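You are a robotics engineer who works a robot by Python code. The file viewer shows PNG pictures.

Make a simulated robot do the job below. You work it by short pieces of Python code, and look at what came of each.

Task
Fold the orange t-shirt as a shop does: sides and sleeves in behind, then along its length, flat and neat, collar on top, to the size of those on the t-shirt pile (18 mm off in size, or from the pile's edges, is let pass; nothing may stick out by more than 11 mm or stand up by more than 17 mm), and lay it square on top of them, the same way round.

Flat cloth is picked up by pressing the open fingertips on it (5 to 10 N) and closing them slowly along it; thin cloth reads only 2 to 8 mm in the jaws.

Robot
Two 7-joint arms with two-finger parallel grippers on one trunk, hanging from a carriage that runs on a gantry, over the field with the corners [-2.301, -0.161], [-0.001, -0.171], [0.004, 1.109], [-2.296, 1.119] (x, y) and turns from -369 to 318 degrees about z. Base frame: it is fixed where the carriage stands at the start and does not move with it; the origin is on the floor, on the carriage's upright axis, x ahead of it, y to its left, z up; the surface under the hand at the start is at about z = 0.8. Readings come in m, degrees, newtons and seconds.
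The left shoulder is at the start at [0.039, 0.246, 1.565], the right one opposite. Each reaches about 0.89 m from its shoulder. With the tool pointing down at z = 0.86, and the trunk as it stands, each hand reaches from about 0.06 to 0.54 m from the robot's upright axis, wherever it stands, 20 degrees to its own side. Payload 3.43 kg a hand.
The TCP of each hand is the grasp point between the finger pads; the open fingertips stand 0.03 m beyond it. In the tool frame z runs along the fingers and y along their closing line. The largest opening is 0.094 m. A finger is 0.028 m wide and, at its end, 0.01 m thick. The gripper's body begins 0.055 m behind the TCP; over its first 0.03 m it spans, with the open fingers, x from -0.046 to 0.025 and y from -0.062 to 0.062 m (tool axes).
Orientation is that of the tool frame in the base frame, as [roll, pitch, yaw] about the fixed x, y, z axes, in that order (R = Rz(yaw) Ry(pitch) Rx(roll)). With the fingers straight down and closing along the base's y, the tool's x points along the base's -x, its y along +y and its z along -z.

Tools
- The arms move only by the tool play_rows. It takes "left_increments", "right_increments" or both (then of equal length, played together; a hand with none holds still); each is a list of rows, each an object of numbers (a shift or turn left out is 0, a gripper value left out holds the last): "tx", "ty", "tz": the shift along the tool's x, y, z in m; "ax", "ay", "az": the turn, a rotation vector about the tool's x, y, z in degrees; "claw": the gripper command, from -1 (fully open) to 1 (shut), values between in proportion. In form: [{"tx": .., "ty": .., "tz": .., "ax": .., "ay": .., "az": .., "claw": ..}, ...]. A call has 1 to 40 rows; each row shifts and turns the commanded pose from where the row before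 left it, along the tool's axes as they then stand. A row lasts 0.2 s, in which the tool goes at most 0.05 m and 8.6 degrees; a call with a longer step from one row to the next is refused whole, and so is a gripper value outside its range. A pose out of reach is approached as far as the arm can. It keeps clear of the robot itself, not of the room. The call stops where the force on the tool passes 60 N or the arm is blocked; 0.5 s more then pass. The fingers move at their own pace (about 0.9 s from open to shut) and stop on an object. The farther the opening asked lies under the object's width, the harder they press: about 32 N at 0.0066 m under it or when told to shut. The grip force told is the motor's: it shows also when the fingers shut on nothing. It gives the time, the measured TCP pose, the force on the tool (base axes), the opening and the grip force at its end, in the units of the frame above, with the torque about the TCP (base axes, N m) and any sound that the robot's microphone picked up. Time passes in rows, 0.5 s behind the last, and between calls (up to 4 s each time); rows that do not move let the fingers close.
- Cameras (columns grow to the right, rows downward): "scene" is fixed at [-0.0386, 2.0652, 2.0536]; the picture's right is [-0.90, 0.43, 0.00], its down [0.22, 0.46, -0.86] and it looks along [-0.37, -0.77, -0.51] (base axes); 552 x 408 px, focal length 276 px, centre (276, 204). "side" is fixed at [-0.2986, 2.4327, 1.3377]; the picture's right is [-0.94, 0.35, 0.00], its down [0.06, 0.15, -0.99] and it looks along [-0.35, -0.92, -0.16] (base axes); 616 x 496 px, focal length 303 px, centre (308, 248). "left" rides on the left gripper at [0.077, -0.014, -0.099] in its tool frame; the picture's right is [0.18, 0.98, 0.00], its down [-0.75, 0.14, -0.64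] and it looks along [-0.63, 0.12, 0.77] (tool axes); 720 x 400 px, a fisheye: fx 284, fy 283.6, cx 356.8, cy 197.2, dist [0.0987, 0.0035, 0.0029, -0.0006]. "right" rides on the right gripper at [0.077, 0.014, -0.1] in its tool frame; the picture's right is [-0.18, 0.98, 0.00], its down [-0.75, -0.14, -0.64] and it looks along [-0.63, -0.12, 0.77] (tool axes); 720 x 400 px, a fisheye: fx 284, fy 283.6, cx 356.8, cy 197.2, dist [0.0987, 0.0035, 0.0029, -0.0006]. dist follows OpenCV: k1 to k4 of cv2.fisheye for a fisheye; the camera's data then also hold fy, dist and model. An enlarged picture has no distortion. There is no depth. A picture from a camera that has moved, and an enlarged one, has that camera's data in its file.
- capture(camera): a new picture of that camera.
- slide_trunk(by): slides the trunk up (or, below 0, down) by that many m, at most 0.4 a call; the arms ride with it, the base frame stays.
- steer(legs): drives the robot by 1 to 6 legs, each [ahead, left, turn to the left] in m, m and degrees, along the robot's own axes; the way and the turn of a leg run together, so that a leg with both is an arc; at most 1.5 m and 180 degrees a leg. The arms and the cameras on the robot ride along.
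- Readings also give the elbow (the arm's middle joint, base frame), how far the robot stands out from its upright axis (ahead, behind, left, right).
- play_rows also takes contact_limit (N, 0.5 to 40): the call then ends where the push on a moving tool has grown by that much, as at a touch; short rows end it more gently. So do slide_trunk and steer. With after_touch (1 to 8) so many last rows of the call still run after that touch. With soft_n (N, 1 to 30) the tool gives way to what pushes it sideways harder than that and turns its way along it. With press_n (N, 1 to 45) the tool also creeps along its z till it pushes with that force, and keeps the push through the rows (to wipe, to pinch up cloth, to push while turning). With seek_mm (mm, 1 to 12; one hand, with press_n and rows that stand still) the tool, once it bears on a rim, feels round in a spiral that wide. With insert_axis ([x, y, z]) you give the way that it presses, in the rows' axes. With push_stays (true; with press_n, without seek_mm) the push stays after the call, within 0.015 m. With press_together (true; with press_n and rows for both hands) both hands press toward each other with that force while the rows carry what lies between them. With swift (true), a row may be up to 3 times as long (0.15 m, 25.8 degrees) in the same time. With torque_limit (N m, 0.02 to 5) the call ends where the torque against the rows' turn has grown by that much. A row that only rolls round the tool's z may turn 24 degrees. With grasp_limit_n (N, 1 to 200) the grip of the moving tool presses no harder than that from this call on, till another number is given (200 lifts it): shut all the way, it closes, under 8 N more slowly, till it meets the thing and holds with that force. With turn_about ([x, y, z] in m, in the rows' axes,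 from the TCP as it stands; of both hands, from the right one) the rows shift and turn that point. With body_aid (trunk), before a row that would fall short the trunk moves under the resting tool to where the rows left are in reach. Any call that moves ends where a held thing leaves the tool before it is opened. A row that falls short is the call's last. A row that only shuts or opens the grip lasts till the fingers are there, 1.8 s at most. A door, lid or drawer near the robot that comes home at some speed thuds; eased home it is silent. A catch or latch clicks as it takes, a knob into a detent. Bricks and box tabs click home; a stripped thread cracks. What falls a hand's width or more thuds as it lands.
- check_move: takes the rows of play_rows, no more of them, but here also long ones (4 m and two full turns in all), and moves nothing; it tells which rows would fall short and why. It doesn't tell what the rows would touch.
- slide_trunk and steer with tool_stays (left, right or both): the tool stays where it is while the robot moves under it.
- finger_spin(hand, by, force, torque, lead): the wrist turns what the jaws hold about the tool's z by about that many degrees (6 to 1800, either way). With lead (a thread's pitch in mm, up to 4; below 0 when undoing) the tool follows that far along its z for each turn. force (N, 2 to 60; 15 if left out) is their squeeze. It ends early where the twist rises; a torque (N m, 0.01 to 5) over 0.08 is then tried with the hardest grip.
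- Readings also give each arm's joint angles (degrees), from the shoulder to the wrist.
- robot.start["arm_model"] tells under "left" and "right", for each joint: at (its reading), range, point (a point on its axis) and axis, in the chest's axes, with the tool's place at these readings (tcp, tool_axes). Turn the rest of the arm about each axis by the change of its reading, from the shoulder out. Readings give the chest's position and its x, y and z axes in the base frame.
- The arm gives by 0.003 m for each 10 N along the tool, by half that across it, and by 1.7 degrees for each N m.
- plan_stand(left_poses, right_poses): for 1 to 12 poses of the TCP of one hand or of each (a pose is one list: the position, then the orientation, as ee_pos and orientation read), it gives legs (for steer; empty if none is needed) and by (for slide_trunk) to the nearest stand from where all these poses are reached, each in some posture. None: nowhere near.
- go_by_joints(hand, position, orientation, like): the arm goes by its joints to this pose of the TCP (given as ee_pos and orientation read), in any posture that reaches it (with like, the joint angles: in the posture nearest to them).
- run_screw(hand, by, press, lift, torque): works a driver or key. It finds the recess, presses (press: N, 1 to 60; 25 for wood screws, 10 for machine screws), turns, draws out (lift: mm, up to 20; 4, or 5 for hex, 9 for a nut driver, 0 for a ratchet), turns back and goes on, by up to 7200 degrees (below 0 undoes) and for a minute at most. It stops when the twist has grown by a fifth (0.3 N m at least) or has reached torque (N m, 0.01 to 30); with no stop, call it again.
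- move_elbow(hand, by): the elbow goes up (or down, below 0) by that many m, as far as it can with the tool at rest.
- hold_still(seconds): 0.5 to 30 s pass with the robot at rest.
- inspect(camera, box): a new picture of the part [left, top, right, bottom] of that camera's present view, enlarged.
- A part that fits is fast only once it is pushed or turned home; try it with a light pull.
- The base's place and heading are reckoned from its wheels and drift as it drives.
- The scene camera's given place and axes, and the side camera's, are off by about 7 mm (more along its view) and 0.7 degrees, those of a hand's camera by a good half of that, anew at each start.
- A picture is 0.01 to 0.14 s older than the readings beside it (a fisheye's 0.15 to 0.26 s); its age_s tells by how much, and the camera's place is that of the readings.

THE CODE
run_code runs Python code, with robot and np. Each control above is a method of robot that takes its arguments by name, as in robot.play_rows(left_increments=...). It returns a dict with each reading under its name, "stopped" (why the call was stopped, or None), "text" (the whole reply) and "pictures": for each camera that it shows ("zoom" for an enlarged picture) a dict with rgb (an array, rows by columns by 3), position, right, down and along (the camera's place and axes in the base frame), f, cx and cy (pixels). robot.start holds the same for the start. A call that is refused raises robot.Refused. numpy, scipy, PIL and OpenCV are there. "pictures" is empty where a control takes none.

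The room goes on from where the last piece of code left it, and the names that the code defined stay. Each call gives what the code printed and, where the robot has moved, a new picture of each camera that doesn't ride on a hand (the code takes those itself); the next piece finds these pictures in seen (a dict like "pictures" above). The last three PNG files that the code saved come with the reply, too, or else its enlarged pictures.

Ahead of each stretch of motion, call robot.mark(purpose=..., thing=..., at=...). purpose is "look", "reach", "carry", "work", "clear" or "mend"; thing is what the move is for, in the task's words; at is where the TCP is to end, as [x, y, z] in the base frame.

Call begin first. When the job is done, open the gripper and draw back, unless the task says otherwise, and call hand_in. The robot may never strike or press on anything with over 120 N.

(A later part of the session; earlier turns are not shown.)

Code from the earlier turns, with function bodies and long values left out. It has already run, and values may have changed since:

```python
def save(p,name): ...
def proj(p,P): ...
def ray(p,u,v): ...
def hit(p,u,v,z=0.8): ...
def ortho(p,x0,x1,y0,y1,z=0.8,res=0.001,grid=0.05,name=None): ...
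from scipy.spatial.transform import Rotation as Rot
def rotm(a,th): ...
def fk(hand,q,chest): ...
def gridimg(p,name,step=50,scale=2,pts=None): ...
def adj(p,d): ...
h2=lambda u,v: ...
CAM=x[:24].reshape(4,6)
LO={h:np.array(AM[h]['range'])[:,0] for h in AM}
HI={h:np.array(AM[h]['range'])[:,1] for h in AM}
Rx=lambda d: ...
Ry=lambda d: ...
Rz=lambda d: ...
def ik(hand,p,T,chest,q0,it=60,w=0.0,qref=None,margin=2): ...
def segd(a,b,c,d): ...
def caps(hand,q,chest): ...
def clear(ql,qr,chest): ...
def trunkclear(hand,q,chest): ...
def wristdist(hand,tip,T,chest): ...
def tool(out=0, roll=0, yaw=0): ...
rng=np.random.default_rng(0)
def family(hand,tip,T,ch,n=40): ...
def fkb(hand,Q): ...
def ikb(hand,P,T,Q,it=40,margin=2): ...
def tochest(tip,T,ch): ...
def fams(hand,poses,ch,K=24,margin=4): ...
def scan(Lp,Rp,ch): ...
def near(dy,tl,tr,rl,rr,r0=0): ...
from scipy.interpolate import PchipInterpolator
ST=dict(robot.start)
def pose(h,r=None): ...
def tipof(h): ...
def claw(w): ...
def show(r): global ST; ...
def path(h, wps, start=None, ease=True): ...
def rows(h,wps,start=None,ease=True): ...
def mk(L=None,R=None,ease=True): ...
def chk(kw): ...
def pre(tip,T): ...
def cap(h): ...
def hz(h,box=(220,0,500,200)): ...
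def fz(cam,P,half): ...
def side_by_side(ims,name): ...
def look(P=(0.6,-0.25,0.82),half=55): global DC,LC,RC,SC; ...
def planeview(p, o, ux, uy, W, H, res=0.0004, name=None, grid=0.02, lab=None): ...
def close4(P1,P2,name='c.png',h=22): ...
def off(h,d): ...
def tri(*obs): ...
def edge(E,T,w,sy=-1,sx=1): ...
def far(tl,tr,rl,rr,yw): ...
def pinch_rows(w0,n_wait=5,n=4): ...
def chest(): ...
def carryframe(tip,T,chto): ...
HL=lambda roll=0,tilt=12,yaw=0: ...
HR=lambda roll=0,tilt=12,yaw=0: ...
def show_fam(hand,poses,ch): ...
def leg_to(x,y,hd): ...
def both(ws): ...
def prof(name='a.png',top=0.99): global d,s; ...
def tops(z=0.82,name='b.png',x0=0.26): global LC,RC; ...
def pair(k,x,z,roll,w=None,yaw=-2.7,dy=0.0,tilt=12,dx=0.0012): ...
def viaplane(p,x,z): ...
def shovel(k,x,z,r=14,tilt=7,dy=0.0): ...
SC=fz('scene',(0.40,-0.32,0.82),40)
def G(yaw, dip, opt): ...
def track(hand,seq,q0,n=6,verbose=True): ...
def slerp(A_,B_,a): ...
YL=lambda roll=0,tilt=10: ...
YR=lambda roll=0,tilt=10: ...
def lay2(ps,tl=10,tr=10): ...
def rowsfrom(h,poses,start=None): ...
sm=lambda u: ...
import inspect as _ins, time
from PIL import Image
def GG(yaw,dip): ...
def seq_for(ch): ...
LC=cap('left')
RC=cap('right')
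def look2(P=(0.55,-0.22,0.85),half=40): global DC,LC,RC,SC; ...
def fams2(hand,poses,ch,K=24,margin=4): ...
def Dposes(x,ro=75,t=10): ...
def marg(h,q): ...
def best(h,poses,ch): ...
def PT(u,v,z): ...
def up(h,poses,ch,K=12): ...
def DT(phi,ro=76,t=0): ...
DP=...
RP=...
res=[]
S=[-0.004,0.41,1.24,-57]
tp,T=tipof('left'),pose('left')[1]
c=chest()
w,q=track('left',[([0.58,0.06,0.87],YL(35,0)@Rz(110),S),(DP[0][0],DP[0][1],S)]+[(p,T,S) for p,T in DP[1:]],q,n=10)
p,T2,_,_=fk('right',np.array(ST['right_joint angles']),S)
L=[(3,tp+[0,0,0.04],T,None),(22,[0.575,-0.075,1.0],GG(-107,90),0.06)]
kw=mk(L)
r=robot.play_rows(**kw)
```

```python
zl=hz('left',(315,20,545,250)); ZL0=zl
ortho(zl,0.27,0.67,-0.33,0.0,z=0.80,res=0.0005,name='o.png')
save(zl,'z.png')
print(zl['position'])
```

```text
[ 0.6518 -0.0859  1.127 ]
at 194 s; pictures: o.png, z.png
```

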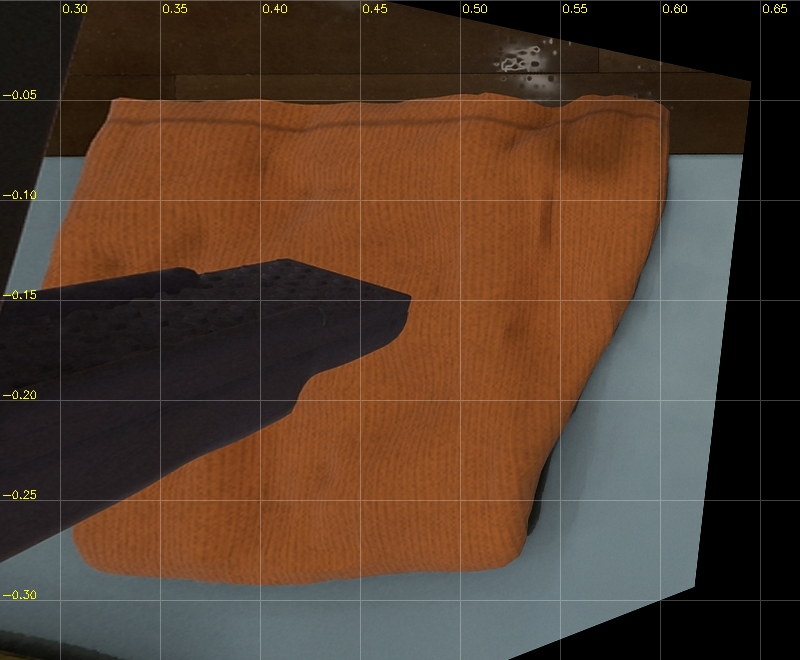

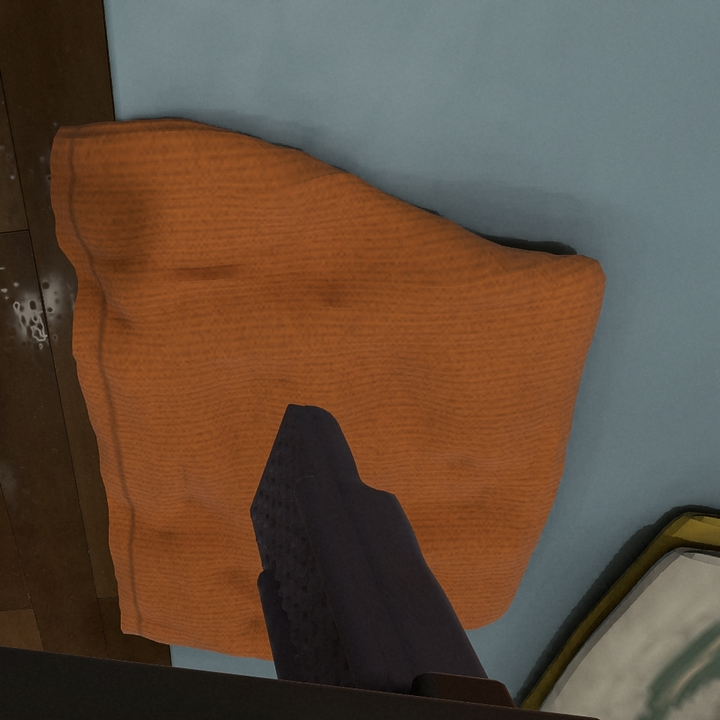

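```python
r=robot.steer(legs=[leg_to(S[0],S[1],S[3])]); show(r)
if not r['stopped']:
    r=robot.slide_trunk(by=S[2]-chest()[2]); show(r)
c=chest(); print(c)
tp,T=tipof('left'),pose('left')[1]
print(np.degrees(Rot.from_matrix(DT(12)@T.T).magnitude()))
```

```text
t 198.6 stopped: stopped in leg 1: the robot was blocked (the scanner: something stands in the base's way); the commanded pose is now the measured one
left tip [ 0.5512 -0.0452  0.9973] z [ 0.    0.01 -1.  ] y [-0.38 -0.93 -0.01] F [-0.9, 0.5, 0.4] w 0.0596 g 0.1 q [111, 33, -126, 94, -65, 16, -19] el [0.483, 0.213, 1.401]
right tip [ 0.1861 -0.3326  1.0001] z [ 0.11  0.13 -0.99] y [-0.76  0.64  0.01] F [0.3, 1.5, -3.0] w 0.0846 g 0.1 q [105, 53, -112, 124, -67, 4, 75] el [-0.096, -0.493, 1.359]
base [-0.0212, 0.0638, -35.5] [-0.0198, 0.0658, 1.3129]
['stops so far: 1', "stopped in leg 1: the robot was blocked (the scanner: something stands in the base's way); the commanded pose is now the measured one"]
[-0.0198, 0.0658, 1.3129, -35.5]
153.32847531037564
at 199 s; pictures: scene, side
```

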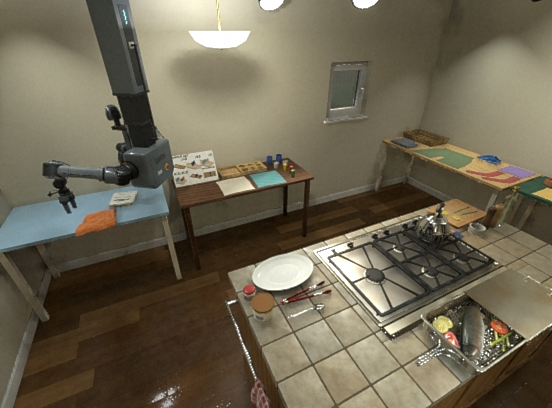

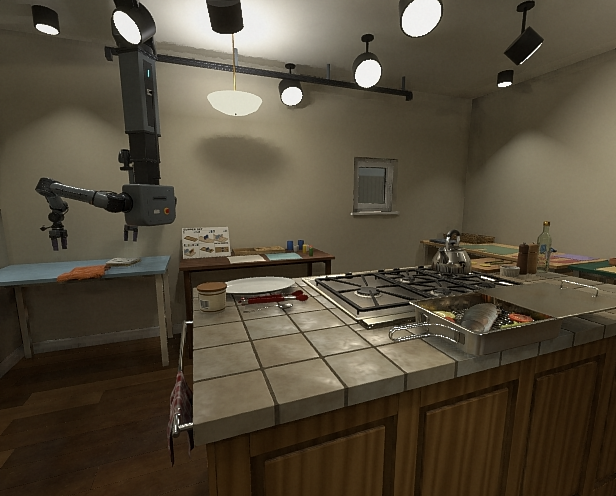

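```python
print(r['text'])
ps=robot.capture(camera='scene')['pictures']['scene']; pd=robot.capture(camera='side')['pictures']['side']
a=robot.inspect(camera='scene',box=[0,0,300,222])['pictures']['zoom']; b=robot.inspect(camera='side',box=[0,0,330,266])['pictures']['zoom']
Image.fromarray(a['rgb']).resize((1104,816)).save('a.png'); Image.fromarray(b['rgb']).resize((1232,992)).save('b.png')
LC=cap('left'); RC=cap('right'); side_by_side([LC['rgb'],RC['rgb']],'h.png')
```

```text
time: 198.6
left_ee_pos: [0.5512, -0.0454, 1.0273]
left_orientation: [-179.7, 0.1, -22.1]
left_force: [-0.9, 0.5, 0.4]
left_wrist_torque: [0.17, -0.25, -0.05]
left_gripper_width: 0.0596
left_grip_force: 0.1
left_joint angles: [110.8, 33.3, -126.4, 93.5, -64.9, 15.8, -18.6]
left_elbow: [0.483, 0.213, 1.401]
right_ee_pos: [0.1829, -0.3366, 1.0297]
right_orientation: [179.7, 9.8, -130.2]
right_force: [0.3, 1.5, -3.0]
right_wrist_torque: [-0.03, -0.08, 0.04]
right_gripper_width: 0.0846
right_grip_force: 0.1
right_joint angles: [104.7, 53.2, -112.2, 124.0, -67.2, 4.5, 74.6]
right_elbow: [-0.096, -0.493, 1.359]
trunk travel left (down, up): [-0.466, 0.315]
robot x, y, heading: [-0.0212, 0.0638, -35.5]
stands out: [0.63, 0.09, 0.5, 0.58]
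chest position: [-0.0198, 0.0658, 1.3129]
chest axes: [[0.8151, -0.5793, 0.0], [0.5793, 0.8151, 0.0], [0.0, 0.0, 1.0]]
stops so far: 1
stopped in leg 1: the robot was blocked (the scanner: something stands in the base's way); the commanded pose is now the measured one
at 199 s; pictures: a.png, b.png, h.png
```

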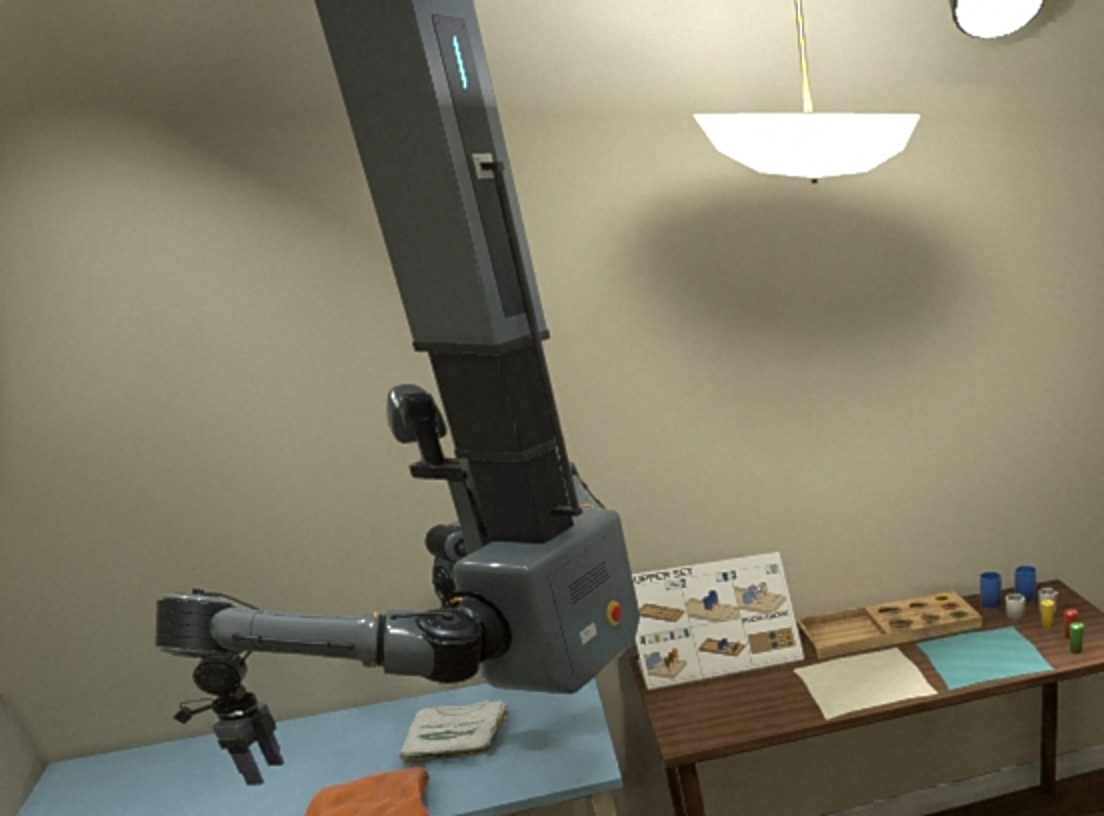

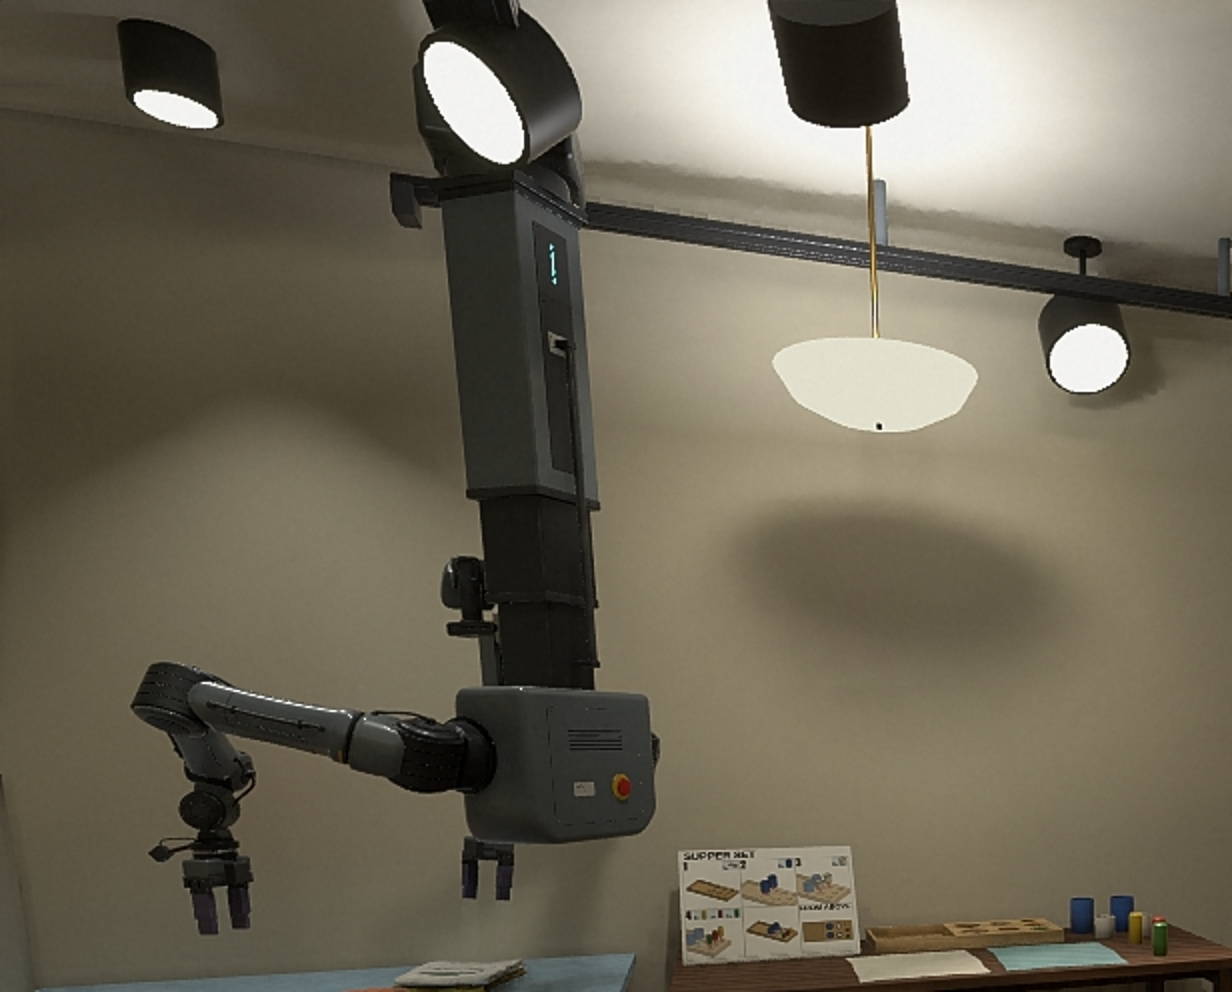

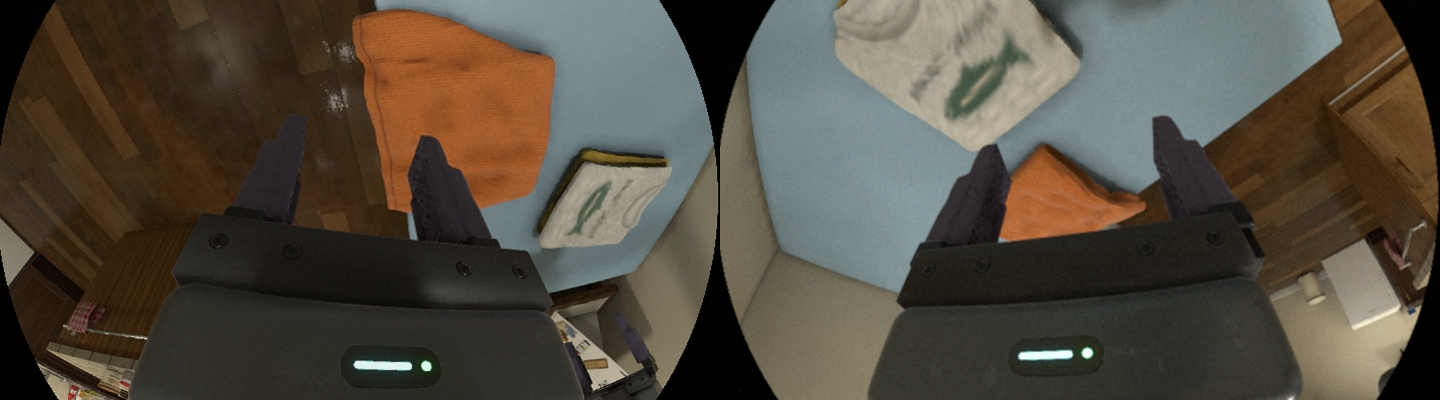

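```python
def insp(cam,box): return adj(robot.inspect(camera=cam,box=box)['pictures']['zoom'],CAM[0 if cam=='scene' else 1])
b1=insp('side',[80,0,190,89]); b2=insp('side',[260,30,400,143]); a2=insp('scene',[240,0,400,118])
Image.fromarray(b1['rgb']).resize((1232,992)).save('a.png'); side_by_side([a2['rgb'],b2['rgb']],'b.png')
```

```text
at 199 s; pictures: a.png, b.png
```

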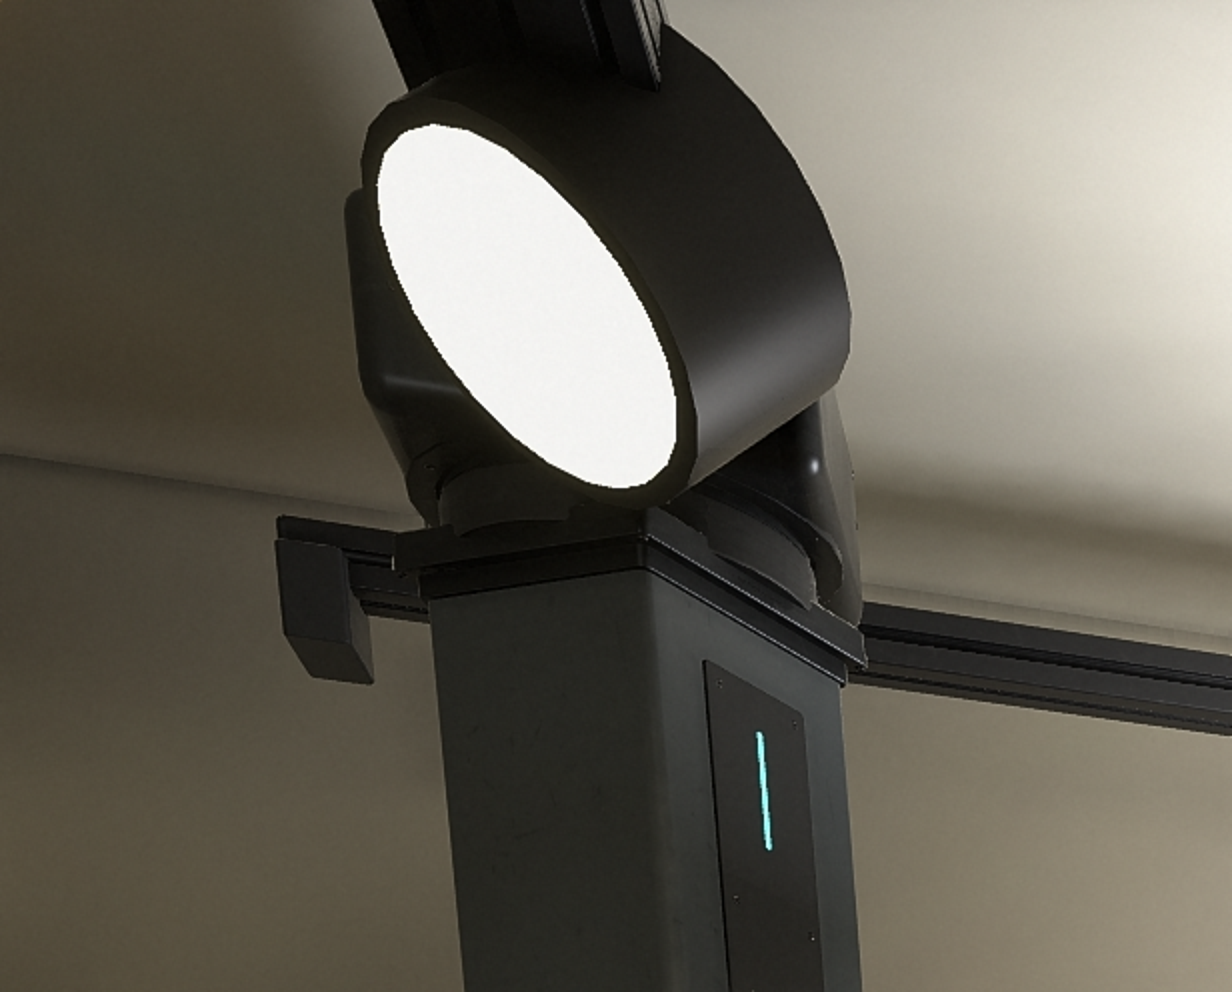

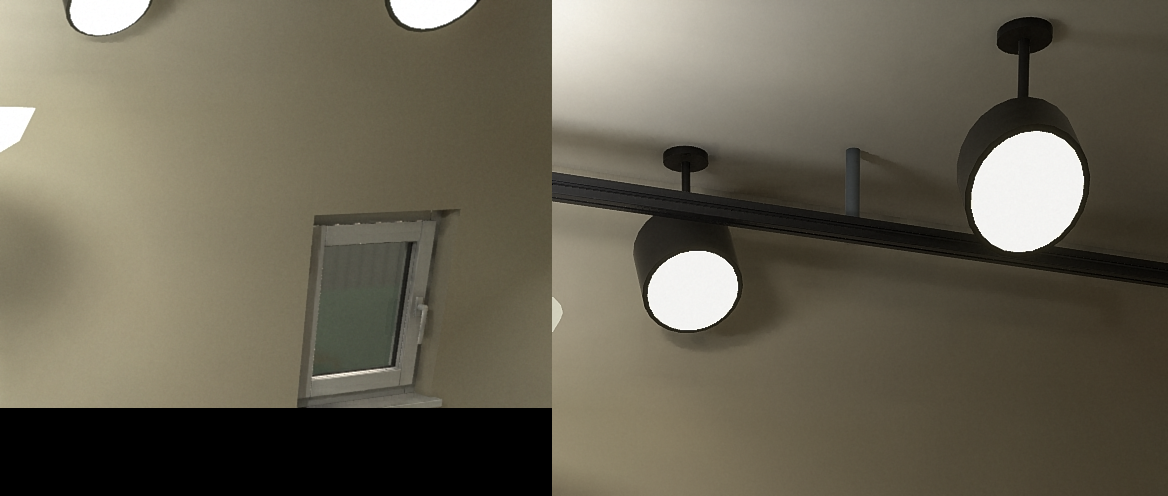

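```python
print('lamp1 bottom',tri((a2,100,41),(b2,688-552,333)))
print('lamp2 bottom',tri((a2,422,32),(b2,1018-552,256)))
P1=np.array(tri((a2,100,41),(b2,688-552,333))[0]); P2=np.array(tri((a2,422,32),(b2,1018-552,256))[0])
def ang(p,a,b): return np.arccos(np.dot(ray(p,*a),ray(p,*b))/np.linalg.norm(ray(p,*a))/np.linalg.norm(ray(p,*b)))
d1=np.linalg.norm(P1-b2['position'])*ang(b2,(647-552,295),(738-552,286)); d2=np.linalg.norm(P2-b2['position'])*ang(b2,(985-552,240),(1072-552,143))
print('face dia',d1,d2)
al=ang(b1,(400/2,133/2),(655/2,482/2)); print('angle',al)
rc=ray(b1,528/2,306/2); rc/=np.linalg.norm(rc); rb=ray(b1,630/2,506/2); rb/=np.linalg.norm(rb); rm=ray(b1,605/2,255/2); rm/=np.linalg.norm(rm)
for D in (1.9,2.1,2.2,2.3,2.4,2.5):
    print(D,'dia',round(D*al,3),'face',(b1['position']+D*rc).round(3),'bottom',(b1['position']+D*rb).round(3),'mid',(b1['position']+D*rm).round(3))
print(robot.plan_stand(left_poses=[list(map(float,np.r_[np.array(p)-0.03*T[:,2],Rot.from_matrix(T).as_euler('xyz',degrees=True)])) for p,T in DP[4:5]],right_poses=[list(map(float,np.r_[np.array(p)-0.03*T[:,2],Rot.from_matrix(T).as_euler('xyz',degrees=True)])) for p,T in RP[1:2]])['text'])
```

```text
lamp1 bottom (array([-1.2469, -0.5836,  2.2345]), [[1.9, -1.2], [-2.5, 1.4]])
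lamp2 bottom (array([-1.6589,  0.138 ,  2.22  ]), [[1.4, -0.9], [-1.6, 1.1]])
face dia 0.2016527478364553 0.2062329595113556
angle 0.0680048622692157
1.9 dia 0.129 face [-0.062  0.711  2.11 ] bottom [-0.09   0.682  2.052] mid [-0.092  0.717  2.132]
2.1 dia 0.143 face [-0.037  0.529  2.191] bottom [-0.068  0.498  2.127] mid [-0.071  0.536  2.215]
2.2 dia 0.15 face [-0.025  0.439  2.232] bottom [-0.057  0.406  2.164] mid [-0.06   0.446  2.257]
2.3 dia 0.156 face [-0.013  0.348  2.272] bottom [-0.047  0.314  2.202] mid [-0.049  0.355  2.298]
2.4 dia 0.163 face [-0.     0.258  2.312] bottom [-0.036  0.222  2.239] mid [-0.039  0.265  2.34 ]
2.5 dia 0.17 face [0.012 0.167 2.353] bottom [-0.025  0.13   2.276] mid [-0.028  0.175  2.381]
legs: [[-0.2298, 0.3601, 0.0], [0.0, 0.0, -15.0]]
by: -0.4
at 199 s; pictures: scene, side
```

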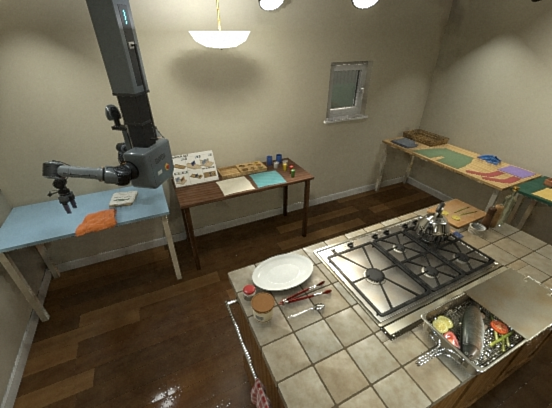

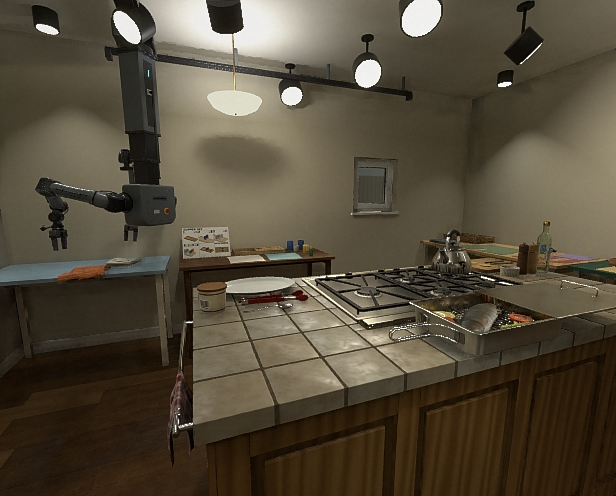

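```python
LAMP=np.array([-0.04,0.28])
def okstand(x,y): return np.hypot(x-LAMP[0],y-LAMP[1])>0.235
def allm(h,poses,ch,K=16,upf=False):
    PT_=[tochest(p,T,ch) for p,T in poses]
    P=np.repeat(np.array([a for a,b in PT_]),K,0); T=np.repeat(np.array([b for a,b in PT_]),K,0)
    Q0=np.array([80,20,-100,80,-30,0,0.])+rng.uniform(-1,1,(len(P),7))*[35,35,35,35,45,80,140]
    Q,err,pts=ikb(h,P,T,Q0,it=40,margin=2)
    W=pts@Rz(ch[3]).T+np.array(ch[:3])
    m=np.minimum(Q-LO[h],HI[h]-Q).min(1)
    ok=(err<1.5e-3)&(Q[:,2]<(-80 if upf else -40))&(Q[:,0]>(50 if upf else 15))&(Q[:,3]>16)&(W[:,3:,1].min(1)>-0.655)&(((W[:,3:,2]>0.88)|(W[:,3:,1]>0.0)).all(1))
    m=np.where(ok,m,-1).reshape(len(poses),K); return m.max(1),[Q[i*K+m[i].argmax()] for i in range(len(poses))]
t=time.time(); res=[]
for xb,yb in ((-0.004,0.045),(-0.1,0.05),(-0.16,0.075),(-0.21,0.115),(-0.25,0.17),(-0.275,0.24)):
  for hd in (10,0,-10,-20,-30,-40):
    for zt in (1.1,1.2,1.3):
      ch=[xb,yb,zt,hd]
      for ro in (60,72):
        ml,_=allm('left',[([0.475,-0.078,0.81],YL(ro,0)),([0.475,-0.078,0.81],YL(ro,-15))],ch,K=10)
        if ml.max()<5: continue
        mr,qs=allm('right',[([0.347,-0.078,0.81],YR(ro,tr)) for tr in (20,30,40,50)],ch,K=12)
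        res.append((min(ml.max(),mr[:3].max()),xb,yb,hd,zt,ro,ml.round(),mr.round(),qs[2].round()))
print(time.time()-t)
for r_ in sorted(res,key=lambda r:-r[0])[:22]: print(r_[1:])
```

```text
7.771851539611816
(-0.25, 0.17, -20, 1.2, 60, array([-1., 37.]), array([16., 21., 26., 31.]), array([  60.,    5., -104.,   70.,   26.,  -89.,   20.]))
(-0.275, 0.24, -30, 1.1, 60, array([22., 48.]), array([10., 18., 26., 31.]), array([ 65.,   3., -91.,  70.,   7., -82.,  21.]))
(-0.275, 0.24, -20, 1.1, 60, array([-1., 24.]), array([17., 20., 28., 37.]), array([ 69.,  12., -84.,  76., -53., -87.,  76.]))
(-0.25, 0.17, -20, 1.2, 72, array([-1., 32.]), array([ 7., 17., 22., 25.]), array([  62.,   -1., -115.,   61.,   33.,  -93.,   14.]))
(-0.275, 0.24, -30, 1.1, 72, array([17., 49.]), array([ 5., 14., 22., 27.]), array([  69.,   -1., -104.,   65.,   18.,  -85.,   14.]))
(-0.25, 0.17, -30, 1.1, 60, array([46., 55.]), array([ 5., 11., 21., 26.]), array([ 66.,  -2., -94.,  74.,   3., -91.,  28.]))
(-0.275, 0.24, -20, 1.1, 72, array([-1., 21.]), array([12., 17., 22., 31.]), array([ 71.,  11., -95.,  75., -34., -93.,  59.]))
(-0.275, 0.24, -30, 1.2, 60, array([-1., 31.]), array([-1., 12., 20., 25.]), array([ 59.,  -3., -99.,  55.,  15., -73.,  22.]))
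(-0.16, 0.075, -20, 1.3, 60, array([46., 55.]), array([ 7., 12., 18., 18.]), array([  52.,   -5., -113.,   65.,    1.,  -96.,   55.]))
(-0.21, 0.115, -20, 1.3, 60, array([-1., 41.]), array([ 2., 12., 18., 21.]), array([  51.,   -5., -112.,   54.,   24.,  -87.,   32.]))
(-0.25, 0.17, -20, 1.1, 60, array([32., 45.]), array([ 6., 11., 17., 25.]), array([ 64.,  10., -88.,  84., -10., -98.,  40.]))
(-0.21, 0.115, -20, 1.2, 60, array([44., 52.]), array([ 9., 12., 17., 23.]), array([  61.,    2., -108.,   76.,   18.,  -98.,   31.]))
(-0.25, 0.17, -30, 1.1, 72, array([51., 63.]), array([-1., 10., 16., 22.]), array([  69.,   -7., -109.,   67.,   26.,  -94.,    9.]))
(-0.25, 0.17, -30, 1.2, 60, array([34., 57.]), array([-1.,  9., 16., 21.]), array([  61.,   -7., -103.,   60.,    0.,  -82.,   40.]))
(-0.21, 0.115, -30, 1.1, 60, array([55., 56.]), array([ 5., 10., 15., 22.]), array([  65.,   -5.,  -98.,   80.,    9., -100.,   26.]))
(-0.21, 0.115, -30, 1.2, 60, array([55., 64.]), array([-1.,  8., 14., 18.]), array([  60.,   -9., -106.,   67.,    0.,  -91.,   42.]))
(-0.275, 0.24, -30, 1.2, 72, array([-1., 21.]), array([-1.,  4., 14., 20.]), array([  61.,   -9., -111.,   46.,   14.,  -76.,   25.]))
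(-0.25, 0.17, -20, 1.1, 72, array([28., 47.]), array([ 5.,  8., 14., 19.]), array([  71.,    6., -106.,   79.,   13., -101.,   23.]))
(-0.21, 0.115, -20, 1.2, 72, array([38., 52.]), array([ 7.,  9., 12., 17.]), array([  59.,   -4., -101.,   66.,  -36., -103.,   71.]))
(-0.16, 0.075, -10, 1.3, 60, array([19., 39.]), array([ 7.,  9., 12., 15.]), array([  50.,    5., -103.,   72.,  -21., -103.,   74.]))
(-0.21, 0.115, -30, 1.1, 72, array([65., 58.]), array([-1.,  7., 12., 18.]), array([  68.,   -9., -105.,   75.,    0., -103.,   32.]))
(-0.275, 0.24, -40, 1.1, 60, array([47., 64.]), array([-1.,  3., 11., 18.]), array([ 63., -12., -91.,  57.,  13., -74.,  12.]))
at 199 s; pictures: none, as the robot has not moved
```

```python
def appr(N=26,ro1=78,roll1=170,p1=(0.585,-0.018,0.79)):
    tp=tipof('left'); P=PchipInterpolator([-0.05,0,0.55,1,1.05],[tp,tp,[0.585,0.012,0.88],p1,p1]); out=[]
    for k in range(1,N+1):
        u=k/N; s=0.6*u+0.4*sm(u)
        out.append((P(u),YL(ro1*s,0)@Rz(22+(roll1-22)*s),0.06))
    return out
print(np.degrees(Rot.from_matrix((YL(0,0)@Rz(22)).T@pose('left')[1]).magnitude()))
A=appr(); chk({'left_increments':rowsfrom('left',A)})
seq=A[1::2]+[([0.585,-0.075,0.78],DT(10,78),None),([0.585,-0.075,0.825],DT(10,78),None),([0.565,-0.075,0.85],DT(50,78),None),([0.545,-0.075,0.86],DT(90,78),None),([0.50,-0.075,0.86],DT(135,78),None),([0.445,-0.075,0.835],DT(180,78),None),([0.445,-0.02,0.84],DT(180,78),None)]
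chk({'left_increments':rowsfrom('left',seq)})
c=chest(); w,q=track('left',[(p,T,c) for p,T,_ in seq[3::3][:4]+seq[13:]],ST['left_joint angles'],n=8)
```

```text
0.33174133243609744
left_increments 26 max step 0.0141 7.71
every row is in reach
left_increments 20 max step 0.0604 45.0
every row is in reach
   [ 0.57 -0.01  0.94] err 0.000 [ 103   56 -125  102  -44    6  -72] elbow [0.48 0.34 1.34]
   [0.58 0.01 0.88] err 0.000 [  84   67 -122   96  -14   13 -127] elbow [0.46 0.4  1.28]
   [ 0.58 -0.    0.82] err 0.000 [  61   59 -120   78   23   28 -162] elbow [0.45 0.37 1.2 ]
   [ 0.58 -0.02  0.79] err 0.000 [  42   41 -116   43   59   38 -168] elbow [0.41 0.3  1.1 ]
   [ 0.58 -0.08  0.78] err 0.000 [  42   31 -118   32   59   36 -163] elbow [0.4  0.25 1.08]
   [ 0.58 -0.08  0.82] err 0.000 [  55   40 -132   53   58   25 -167] elbow [0.45 0.28 1.14]
   [ 0.56 -0.08  0.85] err 0.000 [  57   49 -122   70   45   27 -141] elbow [0.45 0.32 1.16]
   [ 0.55 -0.08  0.86] err 0.000 [  51   54 -110   79   34   27 -111] elbow [0.44 0.35 1.17]
   [ 0.5  -0.08  0.86] err 0.000 [ 43  57 -99  88  27  24 -76] elbow [0.42 0.38 1.16]
   [ 0.44 -0.08  0.84] err 0.000 [ 32  56 -91  91  25  22 -39] elbow [0.4  0.39 1.13]
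   [ 0.44 -0.02  0.84] err 0.000 [ 28  63 -91  94  27  26 -39] elbow [0.39 0.43 1.15]
at 199 s; pictures: scene, side
```

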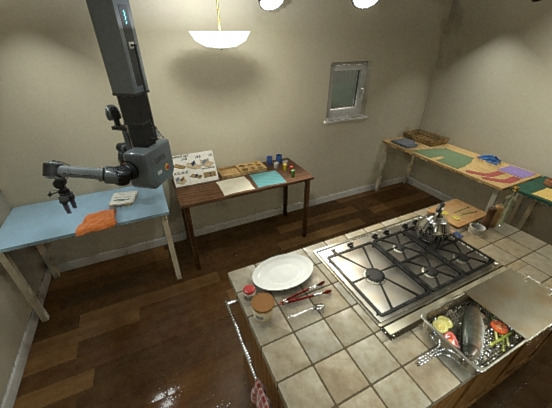

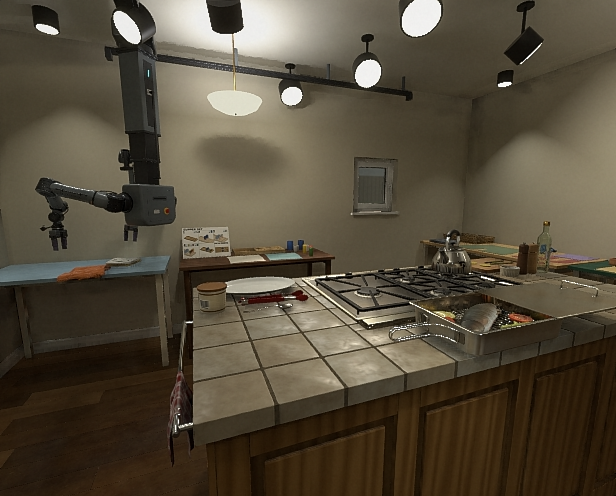

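```python
ZL1=hz('left',(335,0,565,230))
ortho(ZL1,0.27,0.67,-0.33,0.0,z=0.80,res=0.0005,name='o.png')
A=appr(roll1=166)
robot.mark(purpose='mend',thing='orange t-shirt',at=[0.585,0.011,0.797])
r=robot.play_rows(left_increments=rowsfrom('left',A)); show(r)
look2((0.53,-0.06,0.80),22)
```

```text
t 204.3 stopped: None
left tip [ 0.5851 -0.0173  0.7902] z [-0.   -0.98 -0.21] y [-0.24  0.21 -0.95] F [0.1, -1.1, -1.5] w 0.0596 g 0.1 q [42, 41, -115, 44, 57, 39, -166] el [0.414, 0.307, 1.102]
right tip [ 0.1861 -0.3324  1.0001] z [ 0.11  0.13 -0.99] y [-0.76  0.64  0.01] F [3.9, 1.0, 0.1] w 0.0846 g 0.0 q [105, 53, -112, 124, -67, 4, 75] el [-0.096, -0.493, 1.359]
base [-0.0212, 0.0638, -35.5] [-0.0198, 0.0659, 1.3135]
["left joints allow a turn about the tool's z of: [30.0, -360.0]", 'stops so far: 1']
at 204 s; pictures: scene, side, o.png, s.png, h.png
```

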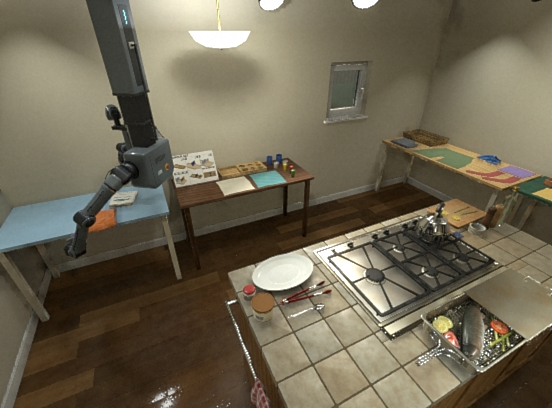

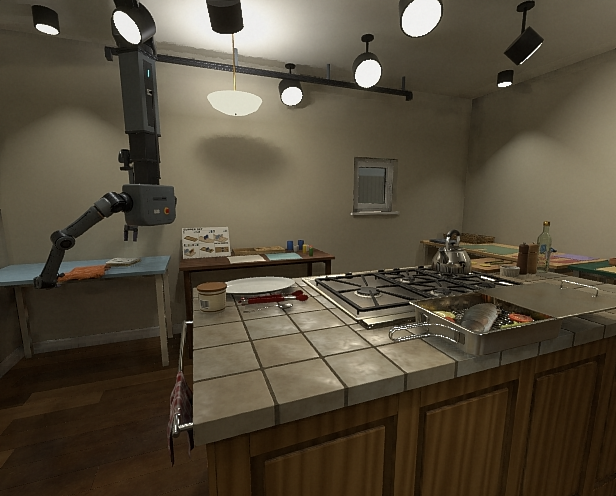

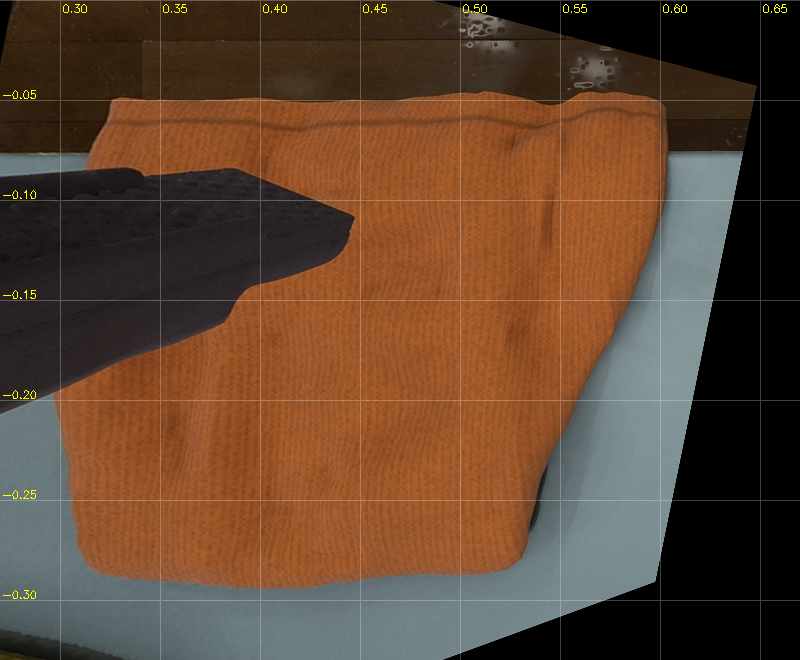

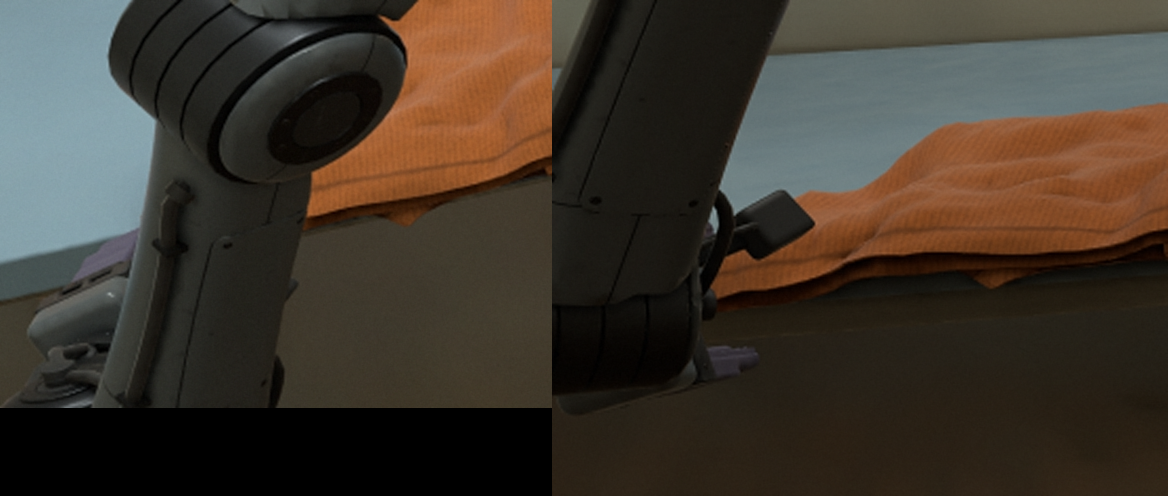

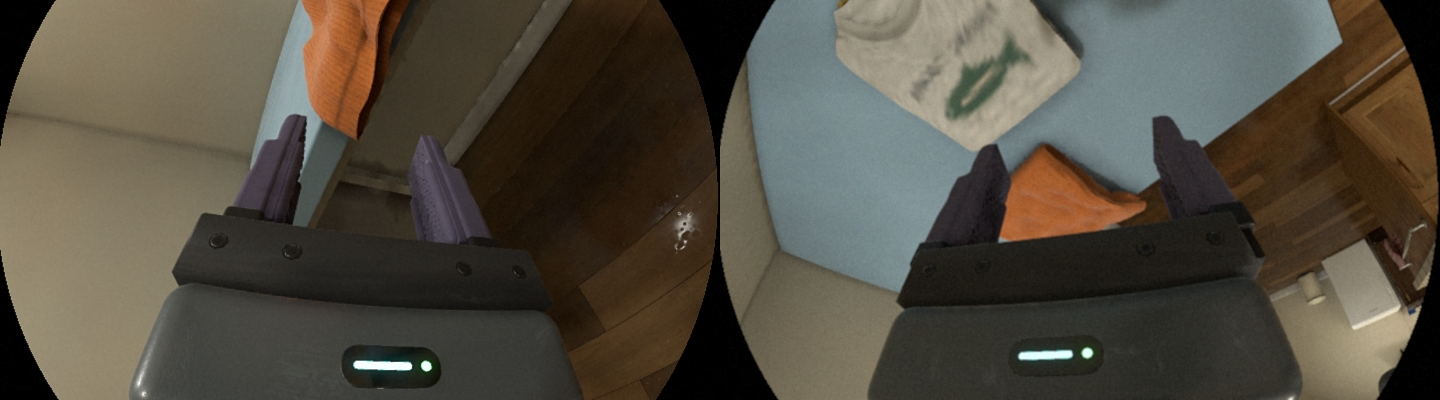

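```python
zl=hz('left',(270,0,450,180)); 
uv=proj(ZL1,np.array([0.602,-0.053,0.80])); print(uv)
print('corner',tri((LC,358,138),(ZL1,*uv)))
print('edge top',[ (hit(LC,u,v,0.8).round(3)) for u,v in ((322,125),(303,190))])
def hity(p,u,v,y): d=ray(p,u,v); return p['position']+d*(y-p['position'][1])/d[1]
print('edge top on y=-0.076',[hity(LC,u,v,-0.076).round(3) for u,v in ((322,125),(303,190),(348,140),(315,215))])
planeview(LC,(0.66,-0.052,0.86),(-1,0,0),(0,0,-1),0.20,0.13,res=0.00025,name='p.png',grid=0.01)
save(zl,'z.png')
```

```text
[ 54.81294246 148.42656658]
corner (array([ 0.5975, -0.0538,  0.7769]), [[-1.0, 4.4], [4.5, 6.6]])
edge top [array([ 0.599, -0.067,  0.8  ]), array([ 0.643, -0.049,  0.8  ])]
edge top on y=-0.076 [array([ 0.603, -0.076,  0.797]), array([ 0.667, -0.076,  0.791]), array([ 0.61 , -0.076,  0.774]), array([ 0.694, -0.076,  0.771])]
at 204 s; pictures: p.png, z.png
```

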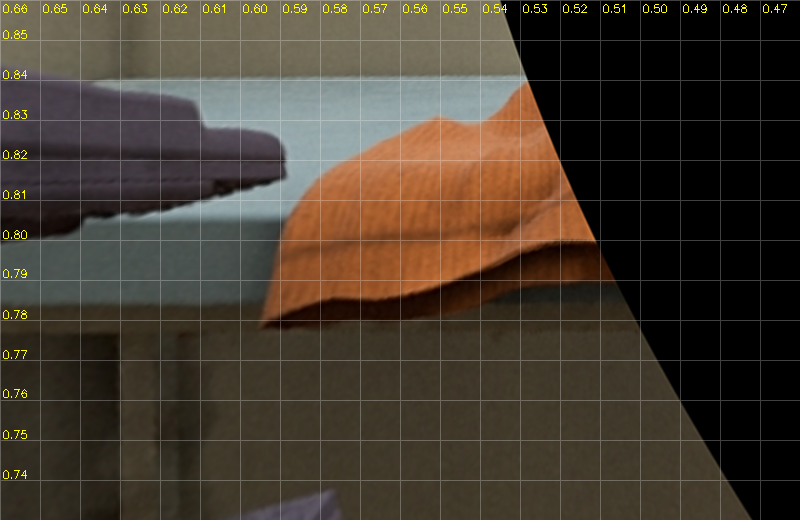

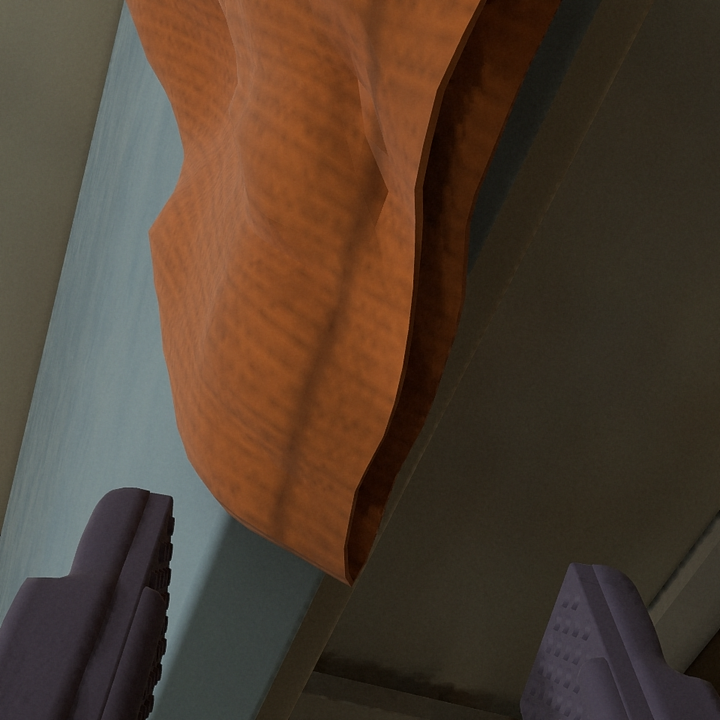

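```python
T=DT(14,78)
def Etip(E,T,w):
    up=T[:,1]*np.sign(T[2,1]); return np.array(E)+up*w/2
L=[(5,Etip((0.580,-0.067,0.764),T,0.06),T,0.06),(6,Etip((0.580,-0.070,0.767),T,0.06),T,0.06),(9,Etip((0.580,-0.066,0.787),T,0.042),T,0.036),(12,Etip((0.580,-0.067,0.803),T,0.026),T,0.020),(14,Etip((0.580,-0.071,0.806),T,0.016),T,0.016)]
kw=mk(L); kw['left_increments']+=[{'claw':1.0},{'claw':1.0}]
chk(kw)
robot.mark(purpose='mend',thing='orange t-shirt',at=[0.582,-0.044,0.82])
r=robot.play_rows(**kw); show(r)
look2((0.53,-0.06,0.80),22)
zl=hz('left',(270,20,470,220)); save(zl,'z.png')
```

```text
Traceback (most recent call last):
  File "code112", line 7, in <module>
    chk(kw)
    ~~~^^^^
  File "code14", line 50, in chk
    for k,v in kw.items(): print(k,len(v),'max step',round(max(np.linalg.norm([r['tx'],r['ty'],r['tz']]) for r in v),4),round(max(np.linalg.norm([r['ax'],r['ay'],r['az']]) for r in v),2))
                                                           ~~~^^^^^^^^^^^^^^^^^^^^^^^^^^^^^^^^^^^^^^^^^^^^^^^^^^^^^^
  File "code14", line 50, in <genexpr>
    for k,v in kw.items(): print(k,len(v),'max step',round(max(np.linalg.norm([r['tx'],r['ty'],r['tz']]) for r in v),4),round(max(np.linalg.norm([r['ax'],r['ay'],r['az']]) for r in v),2))
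                                                                               ~^^^^^^
KeyError: 'tx'
at 204 s; pictures: none, as the robot has not moved
```

```python
def chk(kw):
    for k,v in kw.items(): print(k,len(v),'max step',round(max(np.linalg.norm([r.get(a,0) for a in ('tx','ty','tz')]) for r in v),4),round(max(np.linalg.norm([r.get(a,0) for a in ('ax','ay','az')]) for r in v),2))
    r=robot.check_move(**kw); print(r['text']); return 'every row is in reach' in r['text']
if chk(kw):
    robot.mark(purpose='mend',thing='orange t-shirt',at=[0.582,-0.044,0.82])
    r=robot.play_rows(**kw); show(r)
    look2((0.53,-0.06,0.80),22)
    zl=hz('left',(270,20,470,220)); save(zl,'z.png')
```

```text
left_increments 16 max step 0.0155 0.11
every row is in reach
t 208.6 stopped: None
left tip [ 0.582  -0.073   0.8137] z [ 0.   -0.98 -0.2 ] y [-0.24  0.2  -0.95] F [1.0, 0.0, -1.7] w 0.003 g 31.9 q [50, 41, -120, 52, 52, 31, -169] el [0.434, 0.291, 1.124]
right tip [ 0.1861 -0.3326  1.0001] z [ 0.11  0.13 -0.99] y [-0.76  0.64  0.01] F [2.4, -0.5, -0.8] w 0.0846 g 0.0 q [105, 53, -112, 124, -67, 4, 75] el [-0.096, -0.494, 1.359]
base [-0.0212, 0.0638, -35.5] [-0.0198, 0.0658, 1.3135]
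["left joints allow a turn about the tool's z of: [20.0, -360.0]", 'stops so far: 1']
at 209 s; pictures: scene, side, s.png, h.png, z.png
```

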